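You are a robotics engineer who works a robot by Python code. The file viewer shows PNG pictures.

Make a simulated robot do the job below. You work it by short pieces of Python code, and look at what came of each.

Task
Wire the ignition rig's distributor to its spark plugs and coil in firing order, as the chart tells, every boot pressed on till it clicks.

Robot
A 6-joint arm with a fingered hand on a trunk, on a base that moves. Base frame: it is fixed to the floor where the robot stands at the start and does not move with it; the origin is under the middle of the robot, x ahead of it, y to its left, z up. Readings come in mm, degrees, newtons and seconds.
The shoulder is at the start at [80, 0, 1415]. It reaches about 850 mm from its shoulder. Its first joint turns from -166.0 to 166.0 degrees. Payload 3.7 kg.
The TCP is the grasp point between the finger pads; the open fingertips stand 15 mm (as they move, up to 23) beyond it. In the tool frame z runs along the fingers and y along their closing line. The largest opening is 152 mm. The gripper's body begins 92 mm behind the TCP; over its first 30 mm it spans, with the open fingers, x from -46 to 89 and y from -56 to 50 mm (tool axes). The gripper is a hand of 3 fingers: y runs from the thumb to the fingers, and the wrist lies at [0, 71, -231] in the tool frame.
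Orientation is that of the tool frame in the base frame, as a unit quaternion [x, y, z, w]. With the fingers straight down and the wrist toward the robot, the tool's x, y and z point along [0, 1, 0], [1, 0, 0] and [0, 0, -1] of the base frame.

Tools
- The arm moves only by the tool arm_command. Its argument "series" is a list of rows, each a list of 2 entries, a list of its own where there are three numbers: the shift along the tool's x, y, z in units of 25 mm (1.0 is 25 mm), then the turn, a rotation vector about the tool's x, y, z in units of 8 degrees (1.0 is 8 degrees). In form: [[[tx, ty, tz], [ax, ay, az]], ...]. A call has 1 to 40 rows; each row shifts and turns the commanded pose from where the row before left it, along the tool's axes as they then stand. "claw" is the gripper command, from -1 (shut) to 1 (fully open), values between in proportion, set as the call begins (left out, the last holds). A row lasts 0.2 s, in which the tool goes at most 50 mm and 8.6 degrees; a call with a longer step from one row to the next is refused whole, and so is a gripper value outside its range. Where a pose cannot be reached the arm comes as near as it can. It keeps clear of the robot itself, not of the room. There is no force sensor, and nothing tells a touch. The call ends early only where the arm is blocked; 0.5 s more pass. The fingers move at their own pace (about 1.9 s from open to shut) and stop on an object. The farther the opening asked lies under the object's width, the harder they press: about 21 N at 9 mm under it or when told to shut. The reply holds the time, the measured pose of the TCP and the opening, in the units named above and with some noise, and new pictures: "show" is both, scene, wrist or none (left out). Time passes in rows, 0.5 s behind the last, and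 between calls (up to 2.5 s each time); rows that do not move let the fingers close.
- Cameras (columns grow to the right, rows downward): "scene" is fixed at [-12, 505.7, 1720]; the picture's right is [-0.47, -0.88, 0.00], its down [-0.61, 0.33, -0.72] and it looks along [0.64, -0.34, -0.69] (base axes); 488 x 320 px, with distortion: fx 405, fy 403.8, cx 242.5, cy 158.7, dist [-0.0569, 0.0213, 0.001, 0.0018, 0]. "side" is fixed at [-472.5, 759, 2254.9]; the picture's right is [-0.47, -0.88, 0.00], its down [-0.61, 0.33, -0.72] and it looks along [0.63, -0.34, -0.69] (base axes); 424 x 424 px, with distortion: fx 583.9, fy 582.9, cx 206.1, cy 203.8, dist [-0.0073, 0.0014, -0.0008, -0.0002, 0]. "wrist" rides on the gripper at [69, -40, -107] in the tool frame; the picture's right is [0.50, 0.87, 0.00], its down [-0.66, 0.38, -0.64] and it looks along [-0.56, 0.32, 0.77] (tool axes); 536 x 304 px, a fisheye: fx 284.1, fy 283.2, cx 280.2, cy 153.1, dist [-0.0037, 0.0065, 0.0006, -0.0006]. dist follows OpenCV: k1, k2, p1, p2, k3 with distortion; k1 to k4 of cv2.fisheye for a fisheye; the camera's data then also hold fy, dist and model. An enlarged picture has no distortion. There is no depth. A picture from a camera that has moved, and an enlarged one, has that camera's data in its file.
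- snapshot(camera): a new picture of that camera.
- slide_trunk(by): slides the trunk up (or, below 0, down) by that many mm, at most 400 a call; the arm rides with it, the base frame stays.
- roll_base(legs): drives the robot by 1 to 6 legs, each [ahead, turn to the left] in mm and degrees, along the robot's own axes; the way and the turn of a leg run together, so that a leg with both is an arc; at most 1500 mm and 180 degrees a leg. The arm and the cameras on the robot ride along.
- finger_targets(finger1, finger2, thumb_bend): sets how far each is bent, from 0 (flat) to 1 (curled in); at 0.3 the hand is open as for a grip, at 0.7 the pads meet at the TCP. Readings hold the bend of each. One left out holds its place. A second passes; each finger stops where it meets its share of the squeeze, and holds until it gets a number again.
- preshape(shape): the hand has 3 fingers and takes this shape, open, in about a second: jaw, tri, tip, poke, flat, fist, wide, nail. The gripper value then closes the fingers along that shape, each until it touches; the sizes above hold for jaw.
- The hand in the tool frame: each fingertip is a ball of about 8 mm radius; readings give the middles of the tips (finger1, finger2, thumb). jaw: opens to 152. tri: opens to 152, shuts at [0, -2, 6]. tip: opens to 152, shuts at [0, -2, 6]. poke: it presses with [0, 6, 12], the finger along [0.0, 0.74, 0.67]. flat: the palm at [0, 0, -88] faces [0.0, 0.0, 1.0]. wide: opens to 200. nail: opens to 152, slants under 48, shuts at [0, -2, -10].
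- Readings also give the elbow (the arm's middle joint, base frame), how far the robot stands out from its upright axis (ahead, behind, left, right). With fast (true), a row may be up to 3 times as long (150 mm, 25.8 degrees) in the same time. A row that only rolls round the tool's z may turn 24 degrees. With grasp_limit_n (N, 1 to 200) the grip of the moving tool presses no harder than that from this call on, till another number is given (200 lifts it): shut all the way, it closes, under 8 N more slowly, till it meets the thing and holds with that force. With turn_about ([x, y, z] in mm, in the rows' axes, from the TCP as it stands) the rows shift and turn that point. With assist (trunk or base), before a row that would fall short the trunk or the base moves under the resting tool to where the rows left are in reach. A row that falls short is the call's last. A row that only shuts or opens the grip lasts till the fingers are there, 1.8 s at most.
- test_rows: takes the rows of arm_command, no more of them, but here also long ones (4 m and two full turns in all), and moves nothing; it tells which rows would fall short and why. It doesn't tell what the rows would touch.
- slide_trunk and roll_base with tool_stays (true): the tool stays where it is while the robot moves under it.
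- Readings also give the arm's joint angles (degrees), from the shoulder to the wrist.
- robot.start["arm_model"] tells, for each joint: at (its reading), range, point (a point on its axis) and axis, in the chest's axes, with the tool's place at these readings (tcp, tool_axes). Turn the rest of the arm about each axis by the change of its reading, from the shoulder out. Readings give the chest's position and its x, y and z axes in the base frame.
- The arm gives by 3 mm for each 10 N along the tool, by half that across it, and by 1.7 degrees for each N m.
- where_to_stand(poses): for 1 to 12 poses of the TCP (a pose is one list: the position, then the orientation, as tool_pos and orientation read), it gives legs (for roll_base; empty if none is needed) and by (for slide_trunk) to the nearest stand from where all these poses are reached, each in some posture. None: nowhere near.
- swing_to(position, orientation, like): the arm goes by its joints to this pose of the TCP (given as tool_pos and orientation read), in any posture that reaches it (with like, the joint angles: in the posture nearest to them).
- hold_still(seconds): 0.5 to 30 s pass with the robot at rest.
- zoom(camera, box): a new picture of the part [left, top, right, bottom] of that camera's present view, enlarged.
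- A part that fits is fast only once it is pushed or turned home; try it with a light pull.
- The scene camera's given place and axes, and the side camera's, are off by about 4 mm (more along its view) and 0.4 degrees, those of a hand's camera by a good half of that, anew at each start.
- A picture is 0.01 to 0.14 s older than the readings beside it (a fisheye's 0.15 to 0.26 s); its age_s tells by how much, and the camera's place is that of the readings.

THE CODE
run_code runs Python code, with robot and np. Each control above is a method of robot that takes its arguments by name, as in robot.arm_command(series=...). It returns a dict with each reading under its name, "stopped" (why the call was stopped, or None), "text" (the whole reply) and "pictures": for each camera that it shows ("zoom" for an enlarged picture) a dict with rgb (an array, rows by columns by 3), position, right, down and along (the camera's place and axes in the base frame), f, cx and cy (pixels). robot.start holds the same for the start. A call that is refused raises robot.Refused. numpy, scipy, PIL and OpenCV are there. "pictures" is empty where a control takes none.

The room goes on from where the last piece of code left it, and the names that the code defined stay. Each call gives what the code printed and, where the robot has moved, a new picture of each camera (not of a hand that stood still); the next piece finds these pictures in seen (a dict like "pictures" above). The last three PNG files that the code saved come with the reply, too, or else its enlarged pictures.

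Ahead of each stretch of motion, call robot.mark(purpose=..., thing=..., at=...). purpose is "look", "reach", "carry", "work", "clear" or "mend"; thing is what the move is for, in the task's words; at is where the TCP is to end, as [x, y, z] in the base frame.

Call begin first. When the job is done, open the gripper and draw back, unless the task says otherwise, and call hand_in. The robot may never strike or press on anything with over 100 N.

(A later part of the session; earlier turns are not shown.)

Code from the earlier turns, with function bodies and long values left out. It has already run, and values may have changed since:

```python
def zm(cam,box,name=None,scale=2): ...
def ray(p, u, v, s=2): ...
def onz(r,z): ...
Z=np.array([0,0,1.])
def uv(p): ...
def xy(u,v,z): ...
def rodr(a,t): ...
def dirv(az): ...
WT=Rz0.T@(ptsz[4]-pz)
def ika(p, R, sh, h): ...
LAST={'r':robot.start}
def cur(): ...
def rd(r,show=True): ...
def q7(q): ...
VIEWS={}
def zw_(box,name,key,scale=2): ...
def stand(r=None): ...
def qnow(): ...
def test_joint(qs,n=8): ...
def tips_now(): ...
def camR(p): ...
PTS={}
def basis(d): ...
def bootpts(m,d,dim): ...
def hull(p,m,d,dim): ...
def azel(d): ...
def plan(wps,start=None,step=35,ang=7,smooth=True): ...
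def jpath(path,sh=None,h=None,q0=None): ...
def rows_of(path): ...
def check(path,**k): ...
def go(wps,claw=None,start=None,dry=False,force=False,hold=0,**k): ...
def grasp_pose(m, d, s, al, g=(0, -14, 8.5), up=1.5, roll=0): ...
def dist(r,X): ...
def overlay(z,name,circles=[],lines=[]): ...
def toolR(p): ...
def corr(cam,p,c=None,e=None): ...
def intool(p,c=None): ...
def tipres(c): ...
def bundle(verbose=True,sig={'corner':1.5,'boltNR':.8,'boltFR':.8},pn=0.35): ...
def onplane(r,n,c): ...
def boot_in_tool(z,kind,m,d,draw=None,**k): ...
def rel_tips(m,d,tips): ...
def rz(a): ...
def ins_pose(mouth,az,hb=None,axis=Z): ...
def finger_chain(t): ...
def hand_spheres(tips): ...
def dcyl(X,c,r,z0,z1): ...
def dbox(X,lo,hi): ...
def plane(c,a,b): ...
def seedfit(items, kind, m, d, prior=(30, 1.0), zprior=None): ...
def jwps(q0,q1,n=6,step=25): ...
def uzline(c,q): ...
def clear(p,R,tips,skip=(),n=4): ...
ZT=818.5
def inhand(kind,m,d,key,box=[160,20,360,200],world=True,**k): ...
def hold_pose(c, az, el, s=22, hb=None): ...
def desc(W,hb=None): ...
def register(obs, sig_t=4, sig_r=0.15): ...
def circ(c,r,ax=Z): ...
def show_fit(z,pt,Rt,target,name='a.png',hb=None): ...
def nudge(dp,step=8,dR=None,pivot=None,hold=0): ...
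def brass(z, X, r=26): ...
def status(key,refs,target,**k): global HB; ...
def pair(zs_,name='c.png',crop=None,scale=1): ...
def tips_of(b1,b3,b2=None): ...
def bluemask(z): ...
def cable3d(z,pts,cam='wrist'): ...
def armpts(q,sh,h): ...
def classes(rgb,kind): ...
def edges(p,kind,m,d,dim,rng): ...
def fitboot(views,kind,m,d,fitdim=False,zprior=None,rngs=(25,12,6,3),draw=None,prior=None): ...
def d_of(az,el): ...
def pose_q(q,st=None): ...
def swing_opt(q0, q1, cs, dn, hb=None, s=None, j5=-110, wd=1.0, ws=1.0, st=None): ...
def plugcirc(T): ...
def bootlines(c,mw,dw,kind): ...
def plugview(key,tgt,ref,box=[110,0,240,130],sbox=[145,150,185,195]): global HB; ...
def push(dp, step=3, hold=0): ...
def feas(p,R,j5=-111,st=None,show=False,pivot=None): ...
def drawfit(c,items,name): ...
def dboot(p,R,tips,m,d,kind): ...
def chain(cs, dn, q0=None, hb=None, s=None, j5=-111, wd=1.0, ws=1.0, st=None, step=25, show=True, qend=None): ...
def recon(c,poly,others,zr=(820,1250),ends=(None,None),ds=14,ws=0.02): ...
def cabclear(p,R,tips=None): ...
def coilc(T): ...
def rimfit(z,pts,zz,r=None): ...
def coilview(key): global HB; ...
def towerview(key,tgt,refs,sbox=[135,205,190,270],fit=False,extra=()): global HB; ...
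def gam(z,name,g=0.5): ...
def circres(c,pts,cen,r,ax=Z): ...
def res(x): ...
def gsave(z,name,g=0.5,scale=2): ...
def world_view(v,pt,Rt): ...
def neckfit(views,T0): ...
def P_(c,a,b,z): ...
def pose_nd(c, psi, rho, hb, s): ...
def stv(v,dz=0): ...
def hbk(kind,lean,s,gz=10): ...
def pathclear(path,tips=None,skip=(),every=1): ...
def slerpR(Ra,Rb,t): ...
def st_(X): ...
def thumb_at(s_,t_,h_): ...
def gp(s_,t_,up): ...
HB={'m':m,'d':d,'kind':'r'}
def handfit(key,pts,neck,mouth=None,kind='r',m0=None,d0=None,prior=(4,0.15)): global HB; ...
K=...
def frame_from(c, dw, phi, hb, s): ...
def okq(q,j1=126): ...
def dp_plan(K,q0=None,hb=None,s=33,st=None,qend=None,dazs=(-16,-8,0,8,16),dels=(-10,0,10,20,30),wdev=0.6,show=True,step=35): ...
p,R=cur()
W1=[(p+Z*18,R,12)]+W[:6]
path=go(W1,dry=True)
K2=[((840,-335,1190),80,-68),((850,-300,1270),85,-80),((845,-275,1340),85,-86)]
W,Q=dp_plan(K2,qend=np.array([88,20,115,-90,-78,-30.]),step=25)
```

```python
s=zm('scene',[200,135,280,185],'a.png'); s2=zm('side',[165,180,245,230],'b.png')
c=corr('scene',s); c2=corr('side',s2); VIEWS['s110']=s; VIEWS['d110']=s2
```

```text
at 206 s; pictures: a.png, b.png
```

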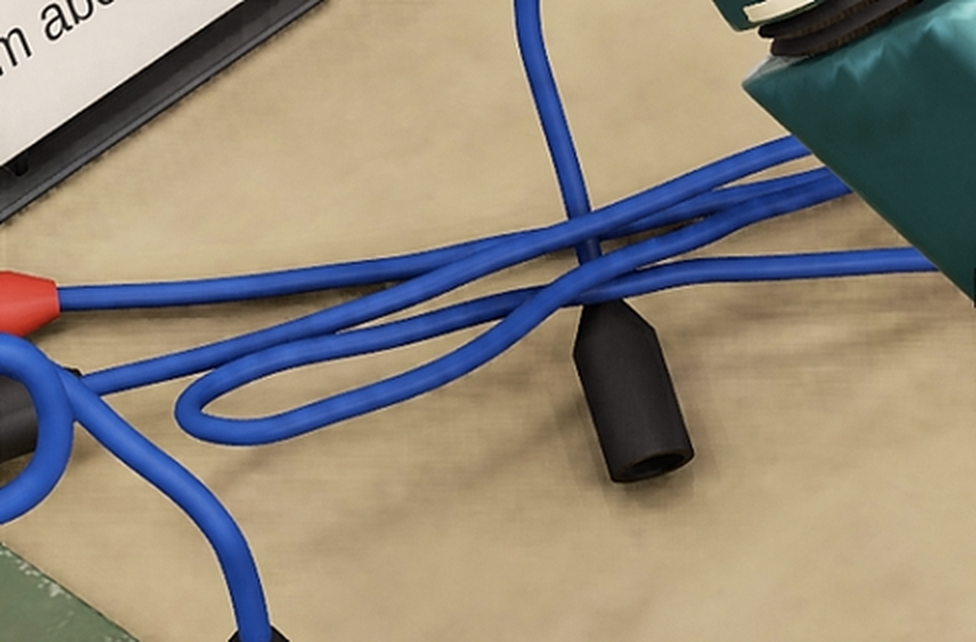

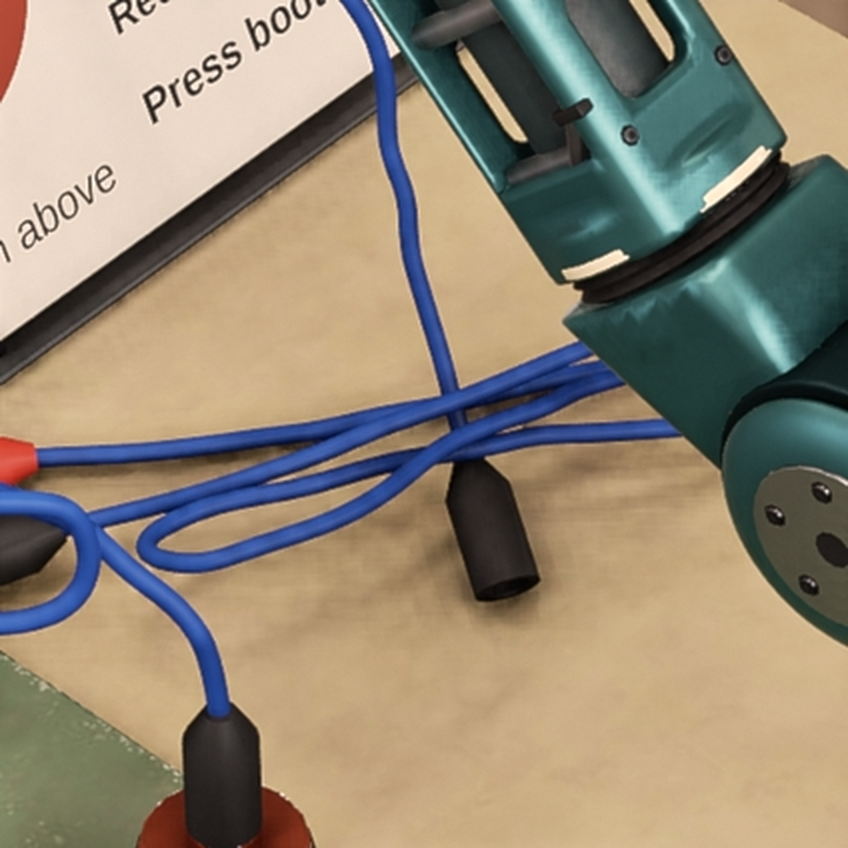

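```python
mk,dk,e=seedfit([(c,[(583,305),(573,352),(612,478),(635,484),(675,472),(693,455),(655,328),(625,298)],(600,295),None),(c2,[(455,462),(446,502),(478,598),(500,602),(540,580),(512,487),(485,458)],None,None)],'k',onz(ray(c,650,462),ZT+6),d_of(-40,60),prior=(30,1.0),zprior=(ZT+26,3,5))
print(uv(mk),azel(dk),e,uv(mk+dk*46.5))
K3=[((770,-235,1345),85,-89),((700,-205,1360),-40,-86),((650,-185,1400),-40,-86)]
W,Q=dp_plan(K3,step=25,dels=(-10,0,10))
```

```text
[ 730.7  -192.2   823.75] (-9.8, 62.8) 0.71 [ 751.6  -195.83  865.12]
[  78.   13.  127. -100.  -83.  -34.] [ 770. -235. 1345.] (31.7, -89.0) z (-38.6, 19.9) wrist [ 640.  -31. 1270.] [('chart', 44.0)]
[  68.   10.  134. -113.  -90.  -37.] [ 700. -205. 1360.] (-13.3, -86.0) z (-44.1, 23.0) wrist [ 592.    7. 1274.] [('chart', 44.0)]
[  62.    9.  140. -122.  -89.  -34.] [ 650. -185. 1400.] (-13.3, -76.0) z (-46.8, 31.5) wrist [ 559.   23. 1288.] [('chart', 44.0)]
at 206 s; pictures: none, as the robot has not moved
```

```python
robot.mark(purpose='carry',thing='spark plug lead 3, drawing it out of the pile',at=W[-1][0].tolist())
if go(W):
    s=zm('scene',[185,70,345,220],'b.png'); s2=zm('side',[140,110,290,270],'c.png')
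```

```text
rows 10 nan 0 min [  62.    9.  115. -122.  -90.  -37.] max [ 88.  21. 140. -91. -75. -29.] end [  62.    9.  140. -122.  -89.  -34.] maxstep 4.0
t 209.5 stop None pos [670.5, 54.5, 1393.6] uv [ 649.93 -173.58 1393.6 ] q [62.0, 8.4, 0.0, 139.7, -122.4, -89.5, -32.4] bend [0.68, 0.68, 0.67] tips [[12.4, 7.6, 4.7], [-11.4, 5.3, 6.8], [0.2, -21.4, 9.6]] w 15.3 chest [385.8, -57.5, 1413.5] base [383.8, -56.4, 111.6]
   err uv [1.48, -0.68, -2.98] rot(tool) [-0.08, -0.29, 0.2]
at 211 s; pictures: scene, wrist, side, b.png, c.png
```

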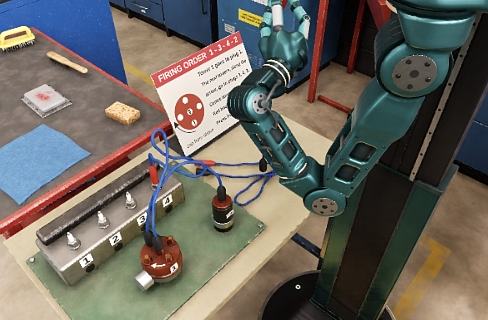

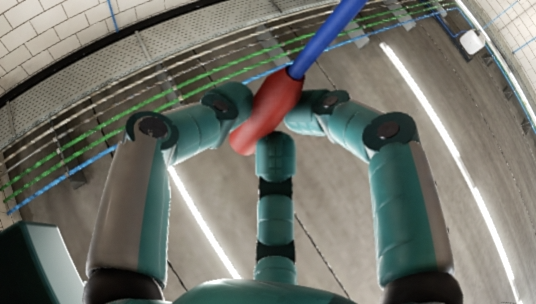

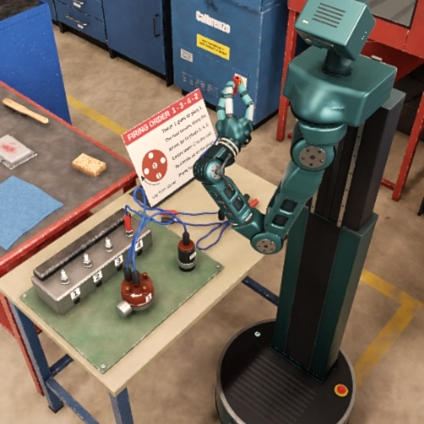

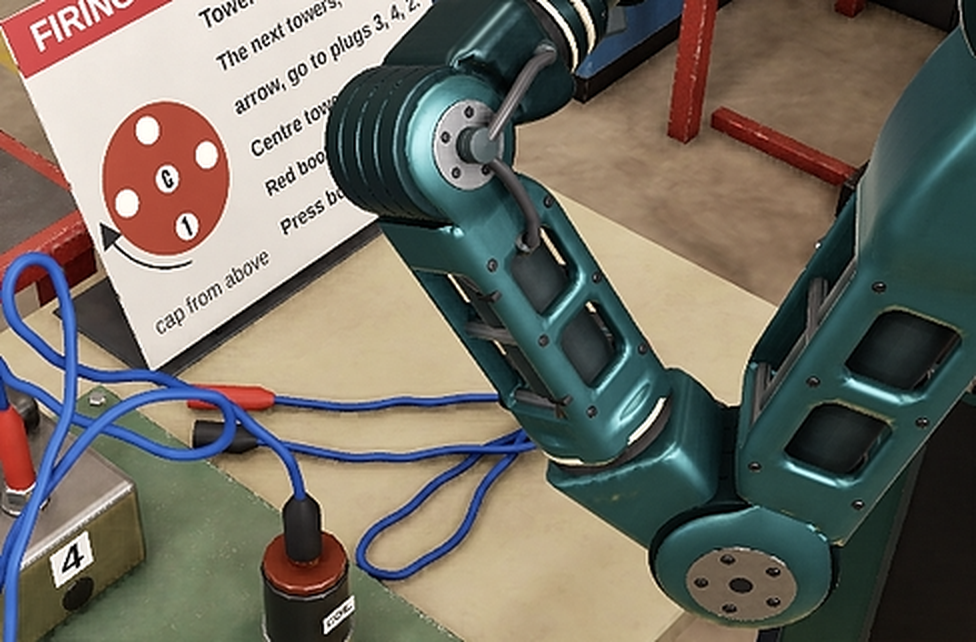

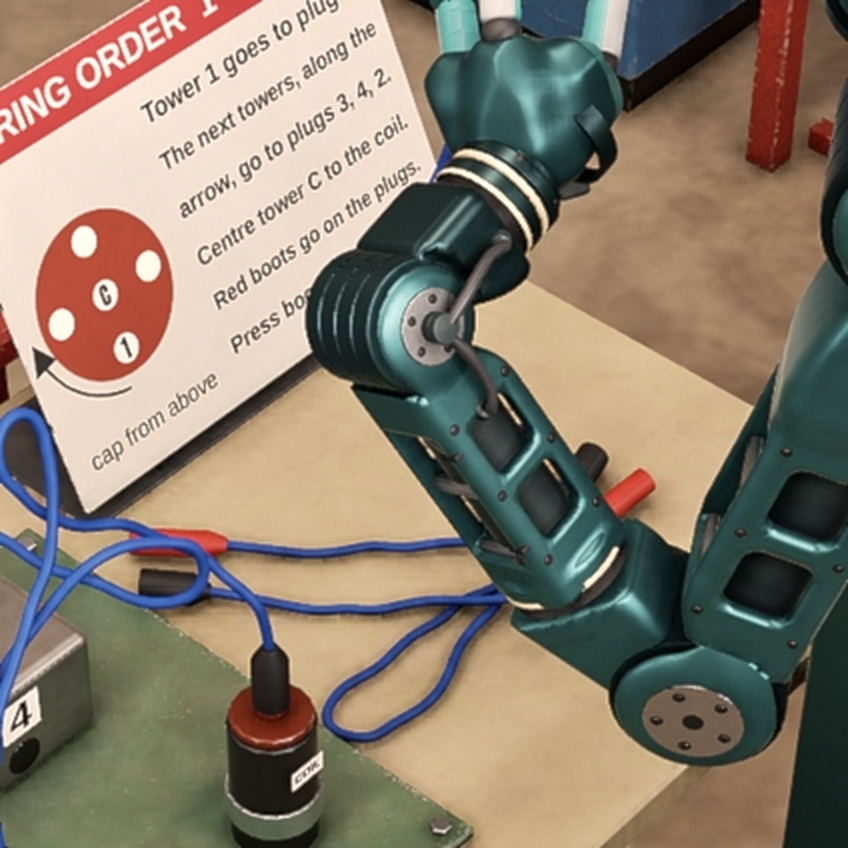

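```python
K4=[((620,-130,1420),-30,-80),((600,-60,1430),-30,-80)]
W,Q=dp_plan(K4,step=25,dazs=(-20,-10,0,10,20),dels=(-9,0,10,20))
q_keep=Q[-1]
K5=[((595,340,1430),0,-85),((590,380,1380),0,-80),((620,385,1330),160,-70),((670,385,1260),170,-50),((720,380,1180),175,-25),((760,370,1120),180,5),((790,340,1080),185,35),((815,280,1050),190,62),((830,210,1020),190,80)]
W5,Q5=dp_plan(K5,q0=q_keep,st=stv(243,60),dazs=(-20,-10,0,10,20),dels=(-10,0,10),qend=np.array([71,20,55,-84,-57,-156.]))
```

```text
[  51.    6.  140. -134.  -88.  -31.] [ 620. -130. 1420.] (-30.0, -70.0) z (-42.2, 39.2) wrist [ 528.   57. 1277.] [('chart', 44.0)]
[  35.    7.  141. -139.  -87.  -37.] [ 600.  -60. 1430.] (-30.0, -70.0) z (-30.0, 39.6) wrist [ 475.  102. 1281.] [('chart', 44.0)]
[  18.    8.  138. -137. -100.  -47.] [ 595.  340. 1430.] (0.0, -85.0) z (-20.7, 24.3) wrist [ 414.  491. 1339.] [('chart', 44.0)]
[  12.    5.  132. -133. -108.  -43.] [ 590.  380. 1380.] (66.7, -89.0) z (-13.7, 19.8) wrist [ 386.  510. 1305.] [('chart', 44.0)]
[  14.    7.  135. -123. -110.  -61.] [ 620.  385. 1330.] (-170.8, -70.0) z (-9.6, 0.7) wrist [ 396.  502. 1324.] [('chart', 44.0)]
[  25.    5.  132. -106. -107.  -71.] [ 670.  385. 1260.] (-158.9, -50.0) z (-8.2, -15.5) wrist [ 446.  493. 1305.] [('chart', 44.0)]
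[  38.   13.  117.  -93. -110.  -85.] [ 720.  380. 1180.] (-162.9, -25.0) z (-18.9, -36.7) wrist [ 537.  514. 1292.] [('chart', 44.0)]
[  46.   23.   93.  -87. -107. -101.] [ 760.  370. 1120.] (-159.9, 5.0) z (-45.8, -48.4) wrist [ 629.  542. 1251.] [('chart', 44.0)]
[  51.   24.   77.  -84.  -92. -120.] [ 790.  340. 1080.] (-150.6, 35.0) z (-66.3, -43.5) wrist [ 669.  531. 1195.] [('chart', 44.0)]
[  58.   24.   66.  -84.  -77. -138.] [ 815.  280. 1050.] (-148.7, 62.0) z (-76.3, -31.1) wrist [ 697.  486. 1138.] [('chart', 44.0)]
[  66.   20.   59.  -89.  -63. -147.] [ 830.  210. 1020.] (-170.0, 80.0) z (-76.5, -19.3) wrist [ 702.  420. 1081.] [('P2', 33.3)]
at 211 s; pictures: none, as the robot has not moved
```

```python
robot.mark(purpose='carry',thing='spark plug lead 3 to the left of the distributor',at=(W[-1][0]+Z*55).tolist())
if go(W):
    rd(robot.slide_trunk(by=55))
    s=zm('scene',[185,70,385,250],'b.png'); s2=zm('side',[140,110,320,290],'c.png')
```

```text
rows 6 nan 0 min [  35.    6.  140. -139.  -89.  -37.] max [  62.    8.  141. -122.  -87.  -31.] end [  35.    7.  141. -139.  -87.  -37.] maxstep 5.0
t 213.2 stop None pos [578.1, 156.8, 1427.6] uv [ 597.2   -46.21 1427.6 ] q [34.9, 8.0, 0.0, 140.2, -139.8, -86.5, -37.5] bend [0.68, 0.68, 0.67] tips [[12.4, 7.6, 4.7], [-11.4, 5.3, 6.8], [0.2, -21.4, 9.6]] w 15.3 chest [385.8, -57.3, 1413.5] base [383.8, -56.4, 111.6]
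   err uv [0.99, 3.07, 3.18] rot(tool) [0.32, 0.29, -0.18]
t 214.6 stop None pos [578.2, 155.6, 1481.6] uv [ 596.89  -47.37 1481.6 ] q [34.9, 8.2, 0.0, 140.5, -139.7, -86.0, -37.9] bend [0.68, 0.68, 0.67] tips [[12.4, 7.6, 4.7], [-11.4, 5.3, 6.8], [0.2, -21.4, 9.6]] w 15.3 chest [386.1, -57.0, 1465.7] base [383.8, -56.4, 111.6]
at 216 s; pictures: scene, wrist, side, b.png, c.png
```

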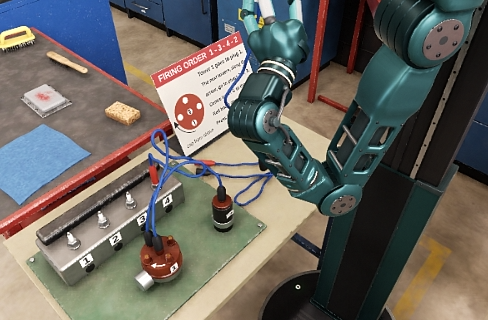

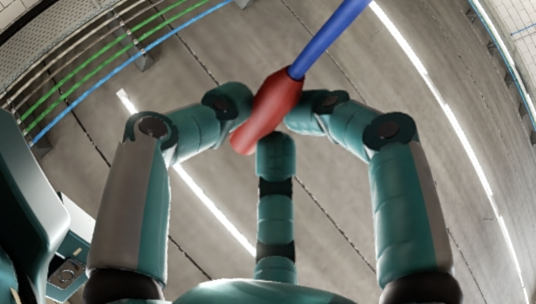

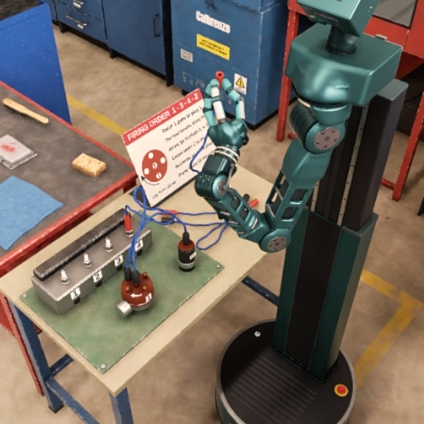

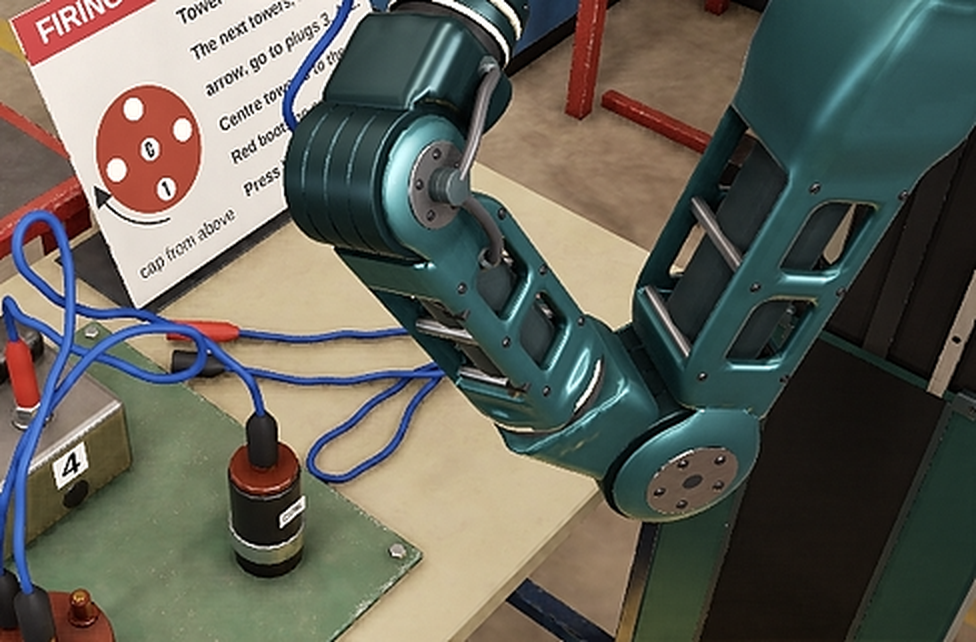

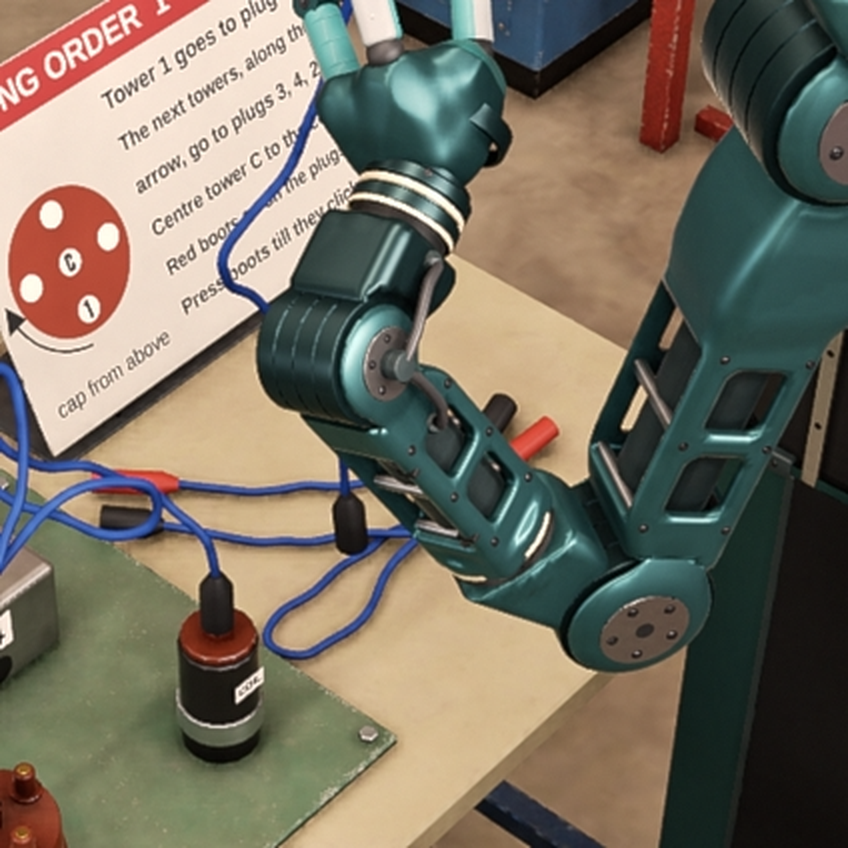

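```python
c2=corr('side',s2); c=corr('scene',s)
for z_ in (930,950,970,990): print(z_,P_(c2,351,545,z_))
for z_ in (1200,1250,1300): print('kink',z_,P_(c2,223,272,z_),P_(c,290,115,z_))
s3=zm('side',[200,200,230,235],'a.png')
```

```text
930 [641.89 -97.53 930.  ]
950 [629.3  -82.84 950.  ]
970 [616.71 -68.16 970.  ]
990 [604.11 -53.48 990.  ]
kink 1200 [ 676.29  -17.6  1200.  ] [ 671.87  -36.62 1200.  ]
kink 1250 [ 635.08   24.73 1250.  ] [ 622.65   12.97 1250.  ]
kink 1300 [ 593.87   67.06 1300.  ] [ 573.44   62.55 1300.  ]
at 219 s; pictures: a.png
```

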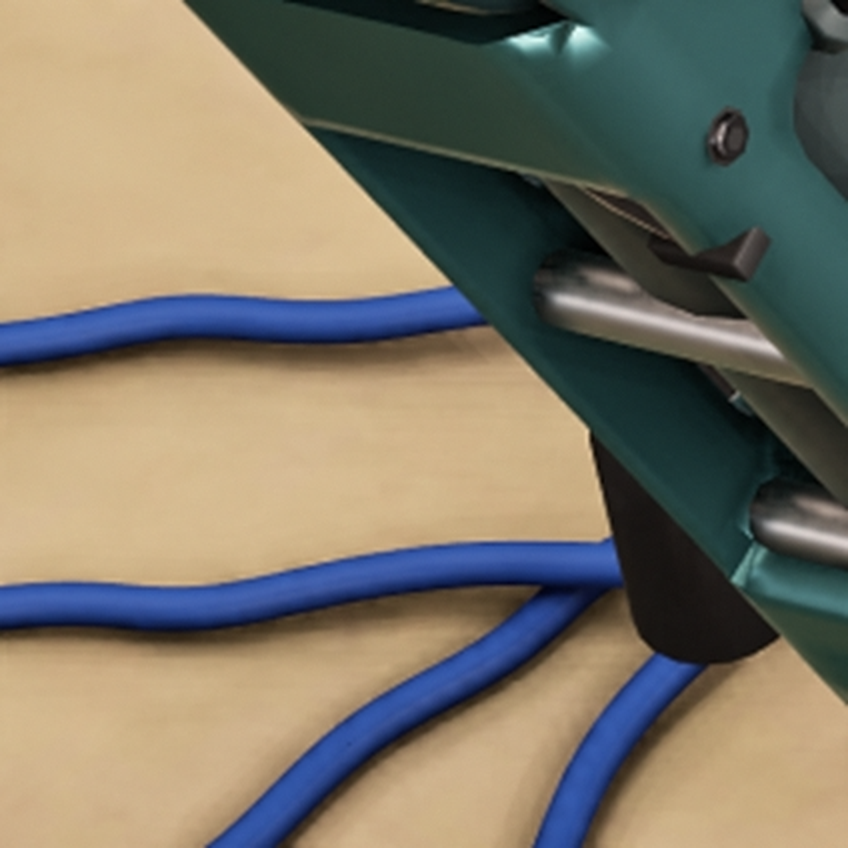

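```python
p,R=cur(); robot.mark(purpose='carry',thing='spark plug lead 3 to the left of the distributor',at=(p+dirv(92)*342).tolist())
r=rd(robot.roll_base(legs=[[342,0]])); print(r['text'][:300])
sh,h=stand(); print(uv(sh),h)
s2=zm('side',[40,110,260,350],'c.png')
```

```text
t 221.9 stop None pos [447.0, 484.8, 1480.2] uv [ 583.73  306.76 1480.2 ] q [34.8, 8.1, 0.0, 140.9, -139.5, -85.7, -37.9] bend [0.68, 0.68, 0.67] tips [[12.4, 7.6, 4.7], [-11.4, 5.3, 6.8], [0.2, -21.4, 9.6]] w 15.3 chest [255.9, 271.6, 1464.7] base [256.8, 271.7, 111.7]
time_s: 221.9
tool_pos: [447.0, 484.8, 1480.2]
orientation: [0.051, 0.424, -0.054, 0.903]
gripper_width: 15.3
shape: fingers
bend: [0.68, 0.68, 0.67]
fingertips: [[12.4, 7.6, 4.7], [-11.4, 5.3, 6.8], [0.2, -21.4, 9.6]]
joint angles: [34.8, 8.1, 0.0, 140.9, -139.5, -85.7, -37.9]
elbow: [245.0, 425.9,
[ 329.46  249.97 1464.58] 111.54925052785464
at 222 s; pictures: scene, wrist, side, c.png
```

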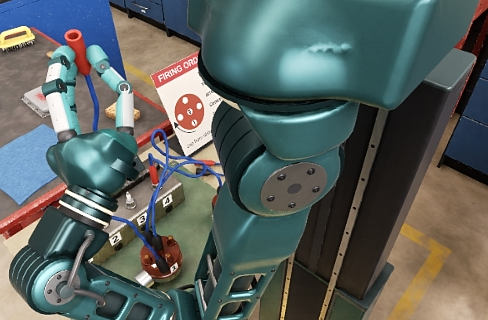

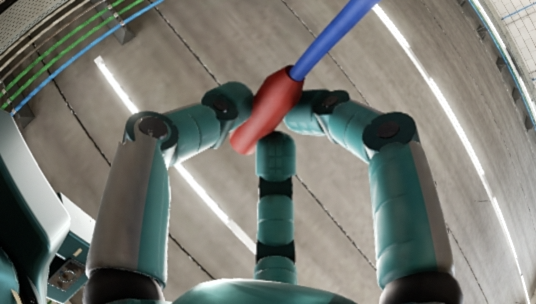

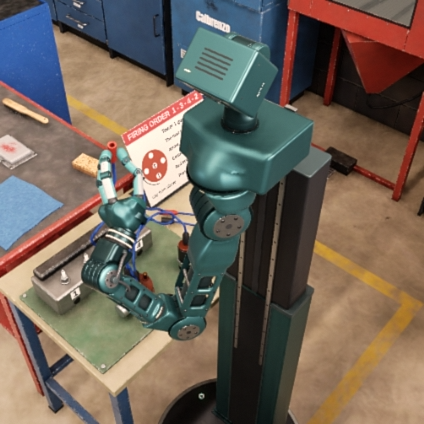

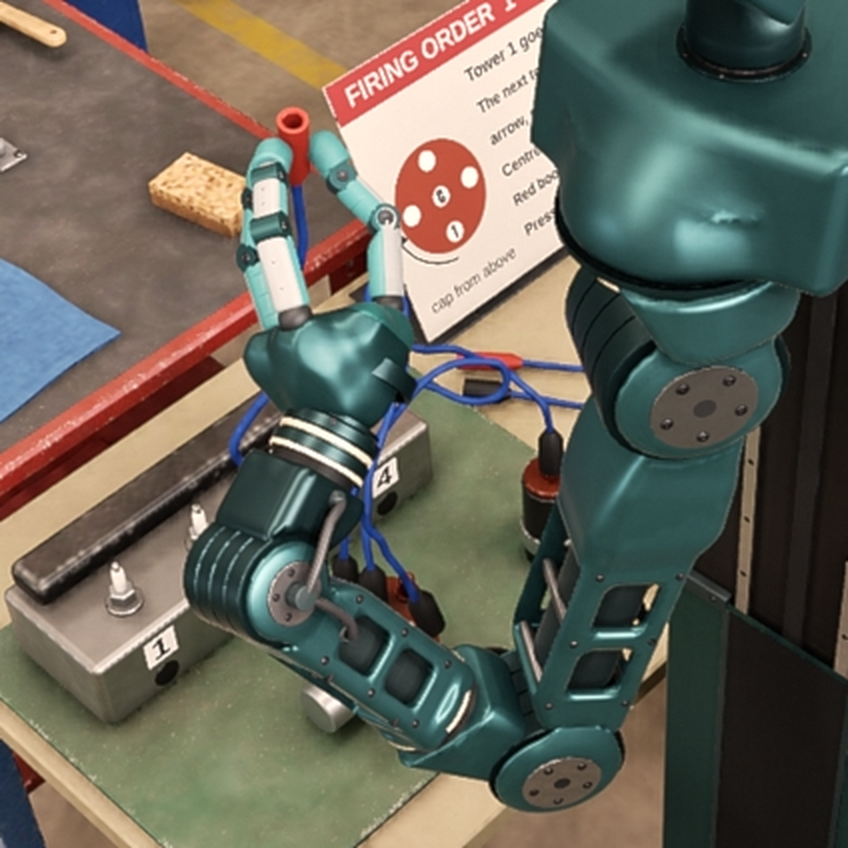

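```python
z=zw_([160,20,360,200],'b.png','w111'); s=zm('scene',[40,15,140,115],'c.png'); VIEWS['s111']=s
for psi in (-70,-75,-80,-85):
    o=[]
    for dz in (-31,15,35):
        p,R=ins_pose(PTS['P3']+Z*dz,psi); q=[x for x in ika(p,R,sh,h) if x[4]<0]; o.append(q[0].round().tolist() if q else None)
    p,R=ins_pose(PTS['P3']-Z*33,psi); print(psi,o,clear(p,R,LAST['r']['fingertips'],skip=('P3',),n=3))
```

```text
-70 [[74.0, 17.0, 56.0, -89.0, -46.0, -152.0], [74.0, 13.0, 71.0, -78.0, -47.0, -169.0], [74.0, 13.0, 77.0, -74.0, -48.0, -175.0]] {'P3hex': 9.0, 'block': 15.8, 'P2': 17.1}
-75 [[73.0, 21.0, 48.0, -90.0, -51.0, -148.0], [73.0, 17.0, 65.0, -80.0, -52.0, -165.0], [73.0, 16.0, 71.0, -76.0, -53.0, -171.0]] {'P3hex': 9.0, 'block': 15.5, 'P2': 16.7}
-80 [[72.0, 27.0, 37.0, -91.0, -56.0, -143.0], [72.0, 22.0, 58.0, -81.0, -57.0, -161.0], [72.0, 21.0, 65.0, -78.0, -58.0, -167.0]] {'P3hex': 9.0, 'P2': 13.0, 'block': 15.5}
-85 [None, [72.0, 27.0, 50.0, -83.0, -62.0, -156.0], [72.0, 25.0, 57.0, -80.0, -63.0, -162.0]] {'P3hex': 9.0, 'P2': 10.4, 'P1': 11.1}
at 226 s; pictures: b.png, c.png
```

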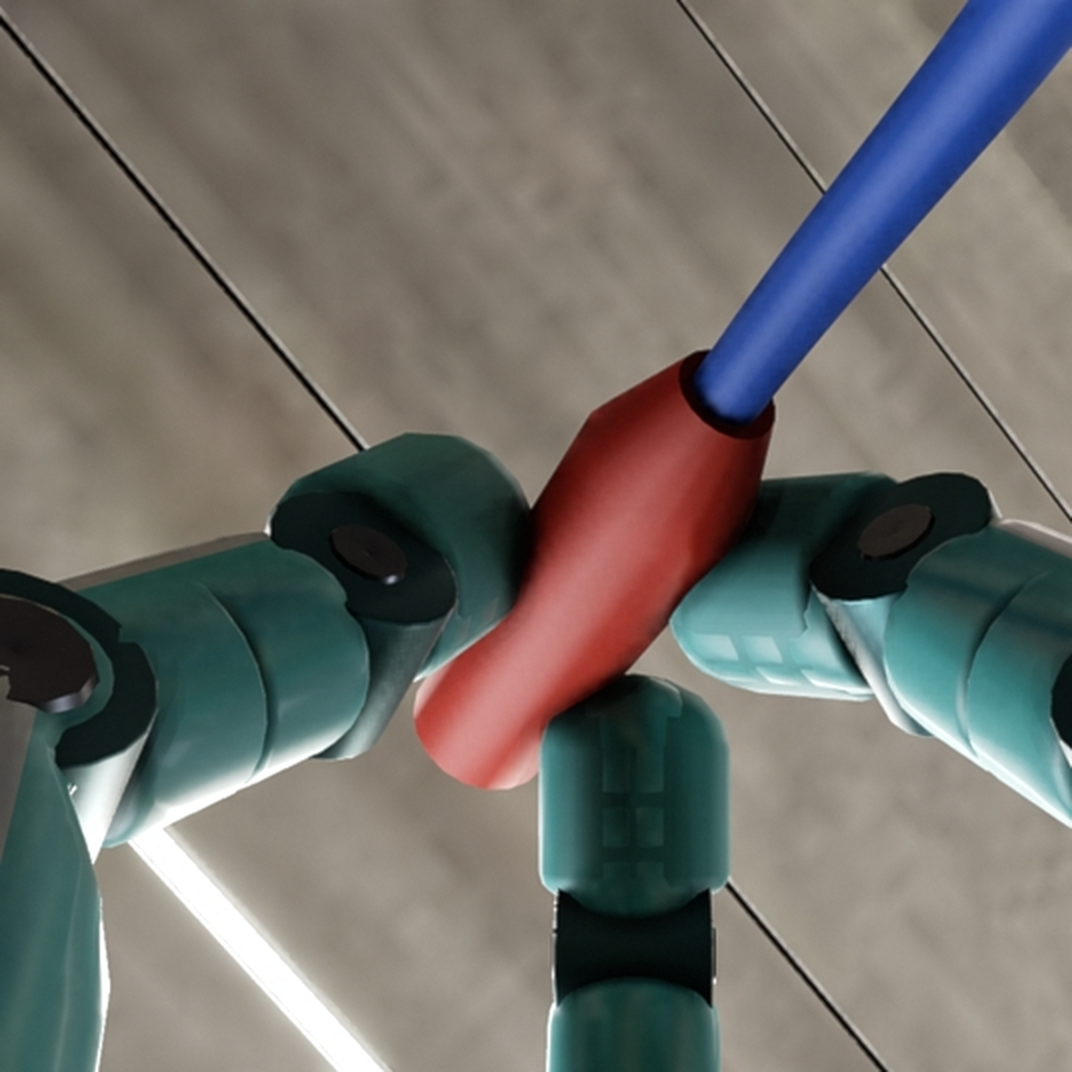

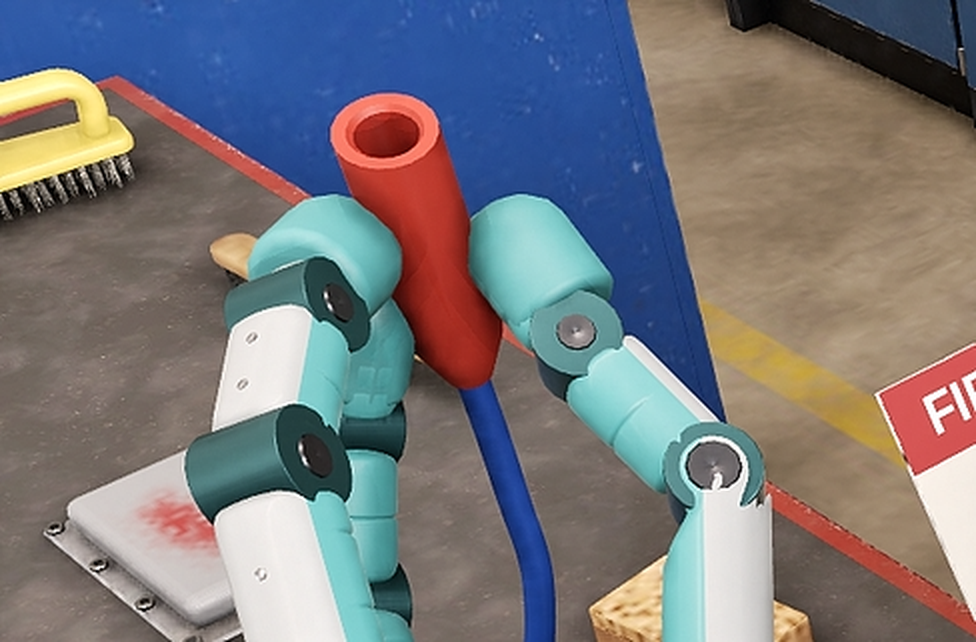

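```python
handfit('w111',[(422,685),(414,718),(428,760),(460,785),(497,791),(530,780),(688,353),(591,412),(775,410),(764,470)],(727,395))
PSI=-76
ph,Rh=ins_pose(PTS['P3']+Z*16,PSI); qh=[x for x in ika(ph,Rh,sh,h) if x[4]<0][0]; print(qh.round())
K5=[((592,365,1425),0,-80),((612,392,1375),180,-85),((650,400,1335),185,-62),((705,400,1295),190,-35),((755,398,1245),195,-3),((788,380,1185),195,28),((808,335,1125),195,55),((824,262,1070),195,73)]
W5,Q5=dp_plan(K5,dazs=(-20,-10,0,10,20),dels=(-10,0,10),qend=qh,wdev=0.8)
```

```text
m [-29.   -5.3  22.4] d [0.931, -0.047, -0.361] lean 21.2 yaw -2.9 e 0.46 [[44.3, 15.1, -1.5], [21.5, 14.2, -8.2], [32.6, 14.6, -1.4]]
[  73.   18.   66.  -77.  -53. -167.]
[  22.    8.  130. -140.  -99.  -40.] [ 592.  365. 1425.] (-33.3, -80.0) z (-22.4, 31.0) wrist [ 429.  516. 1303.] [('chart', 44.0)]
[  21.   14.  120. -136. -109.  -48.] [ 612.  392. 1375.] (-146.7, -85.0) z (-25.1, 18.6) wrist [ 438.  559. 1298.] [('chart', 44.0)]
[  26.   17.  112. -133. -108.  -66.] [ 650.  400. 1335.] (-153.7, -62.0) z (-28.0, 5.8) wrist [ 475.  576. 1285.] [('chart', 44.0)]
[  33.   21.  105. -123. -103.  -86.] [ 705.  400. 1295.] (-157.8, -35.0) z (-32.9, -10.1) wrist [ 530.  582. 1286.] [('chart', 44.0)]
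[  39.   23.   93. -115.  -92. -105.] [ 755.  398. 1245.] (-155.0, -3.0) z (-41.7, -17.4) wrist [ 579.  581. 1246.] [('chart', 44.0)]
[  44.   19.   86. -107.  -78. -123.] [ 788.  380. 1185.] (-153.7, 28.0) z (-48.9, -18.2) wrist [ 603.  553. 1191.] [('chart', 44.0)]
[  51.   21.   75.  -98.  -73. -141.] [ 808.  335. 1125.] (-165.0, 55.0) z (-62.5, -17.2) wrist [ 643.  526. 1148.] [('chart', 44.0)]
[  61.   17.   75.  -86.  -63. -155.] [ 824.  262. 1070.] (-165.0, 73.0) z (-68.5, -20.2) wrist [ 671.  456. 1126.] [('chart', 44.0)]
at 226 s; pictures: a.png
```

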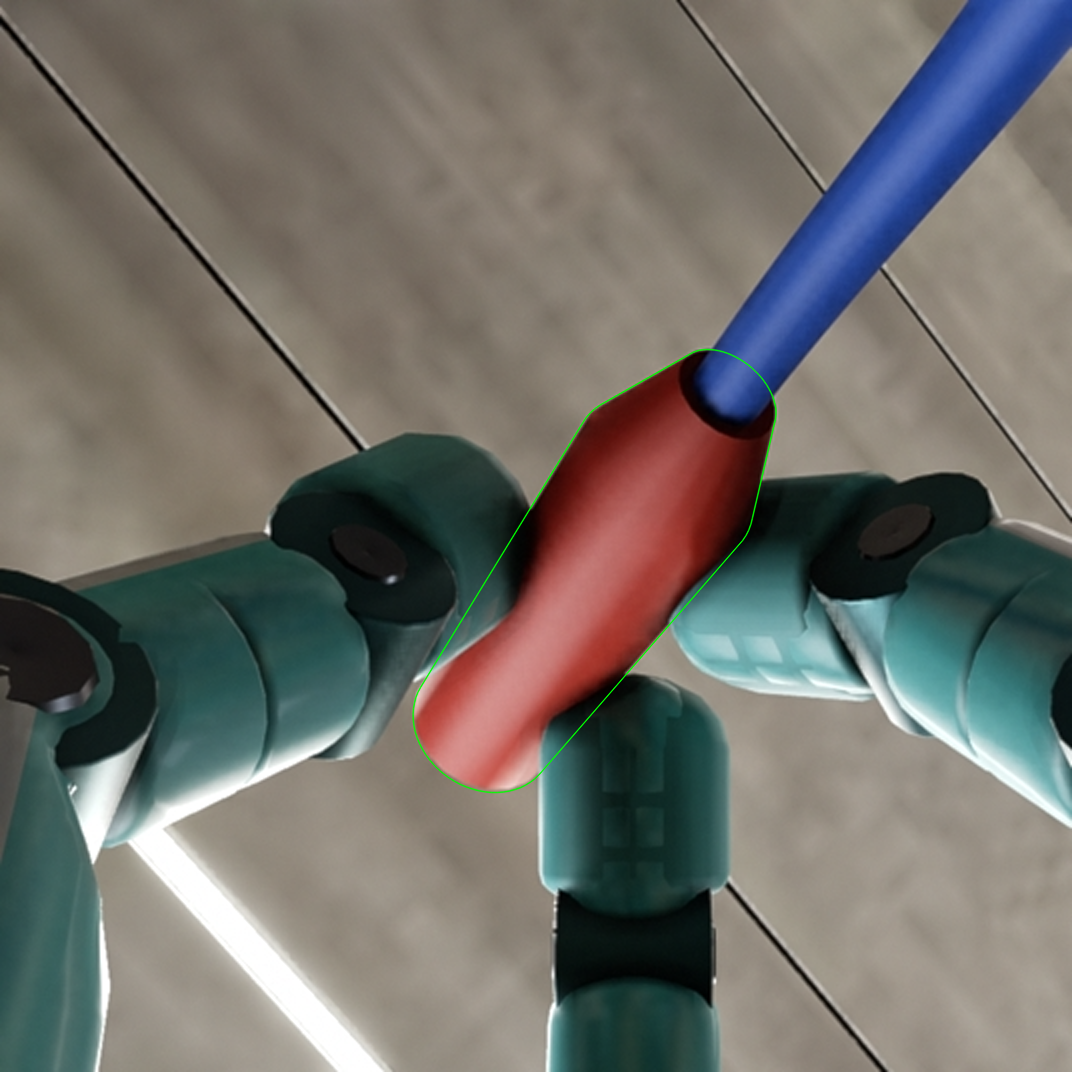

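```python
robot.mark(purpose='carry',thing='red boot of lead 3 to spark plug 3',at=ph.tolist())
if go(W5[:6]):
    s=zm('scene',[0,100,240,320],'b.png'); s2=zm('side',[0,150,220,380],'c.png')
```

```text
rows 22 nan 0 min [  22.    7.   86. -140. -109. -123.] max [  44.   22.  141. -107.  -78.  -38.] end [  44.   19.   86. -107.  -78. -123.] maxstep 5.0
t 231.7 stop None pos [606.8, 626.1, 1184.7] uv [ 781.67  386.27 1184.7 ] q [44.3, 19.8, 0.0, 86.1, -106.7, -78.0, -123.7] bend [0.68, 0.68, 0.67] tips [[12.4, 7.6, 4.7], [-11.4, 5.3, 6.8], [0.2, -21.4, 9.6]] w 15.4 chest [256.8, 270.5, 1465.8] base [256.8, 271.7, 111.7]
   err uv [2.28, -2.37, 3.12] rot(tool) [-0.24, -0.06, 0.15]
at 232 s; pictures: scene, wrist, side, b.png, c.png
```

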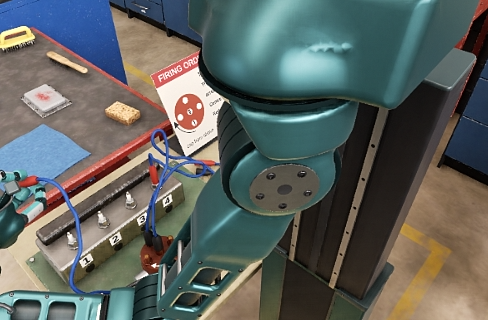

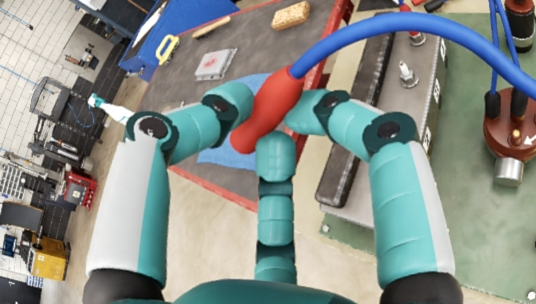

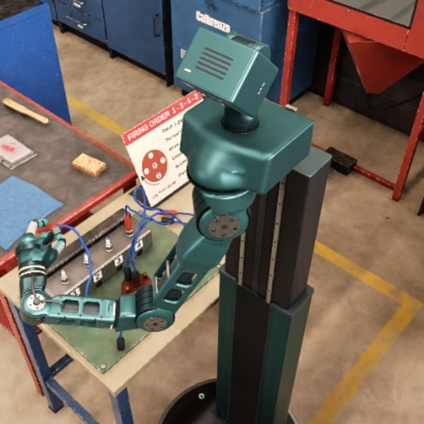

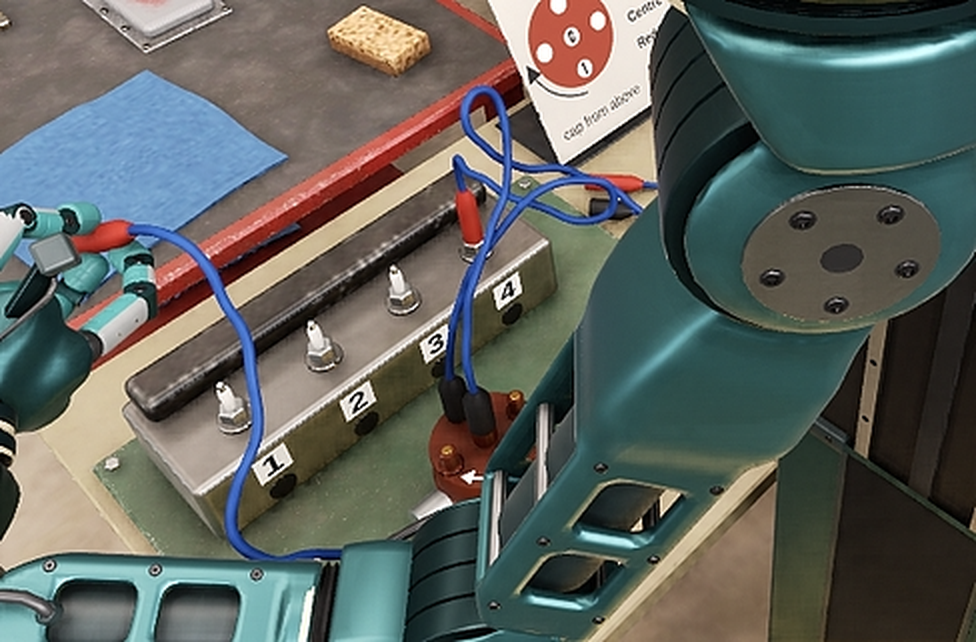

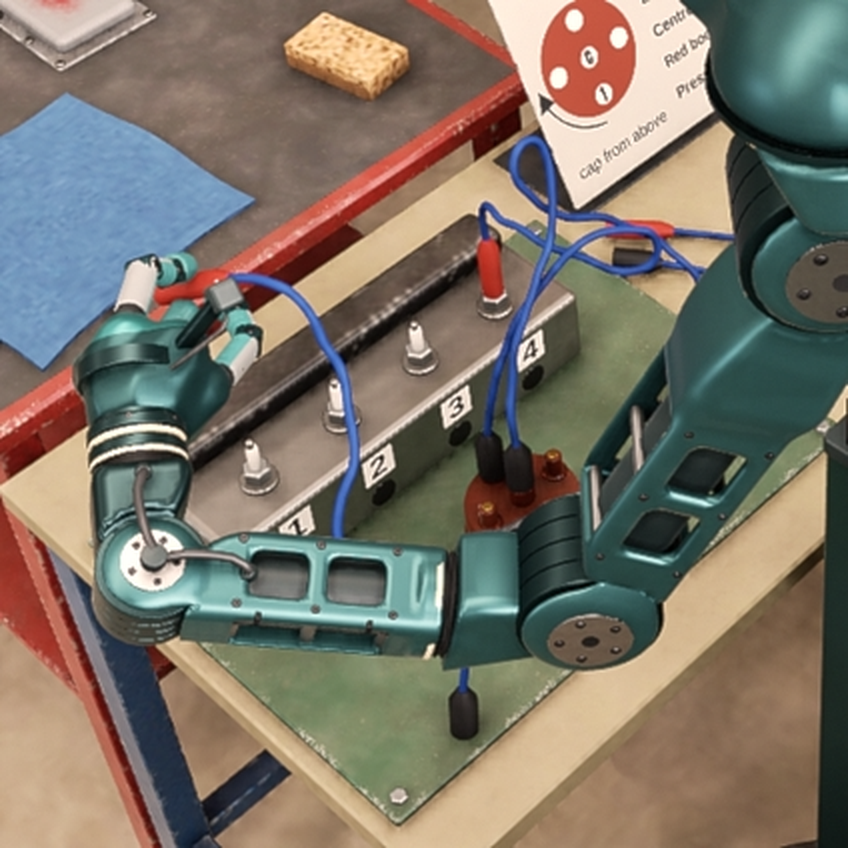

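```python
if go(W5[6:]):
    s=zm('scene',[0,100,240,320],'b.png'); s2=zm('side',[0,150,220,380],'c.png'); z=zw_([0,0,536,304],'a.png','w112')
```

```text
rows 7 nan 0 min [  44.   17.   75. -107.  -78. -155.] max [  61.   20.   87.  -86.  -63. -124.] end [  61.   17.   75.  -86.  -63. -155.] maxstep 5.0
t 234.5 stop None pos [677.8, 529.6, 1069.4] uv [ 816.18  271.54 1069.4 ] q [60.4, 17.9, 0.0, 73.7, -86.4, -63.1, -154.3] bend [0.68, 0.68, 0.67] tips [[12.4, 7.6, 4.7], [-11.4, 5.3, 6.8], [0.2, -21.4, 9.6]] w 15.4 chest [257.0, 270.4, 1465.7] base [256.8, 271.7, 111.7]
   err uv [1.69, 1.18, -0.37] rot(tool) [0.37, 0.2, 0.1]
at 236 s; pictures: scene, wrist, side, b.png, c.png, a.png
```

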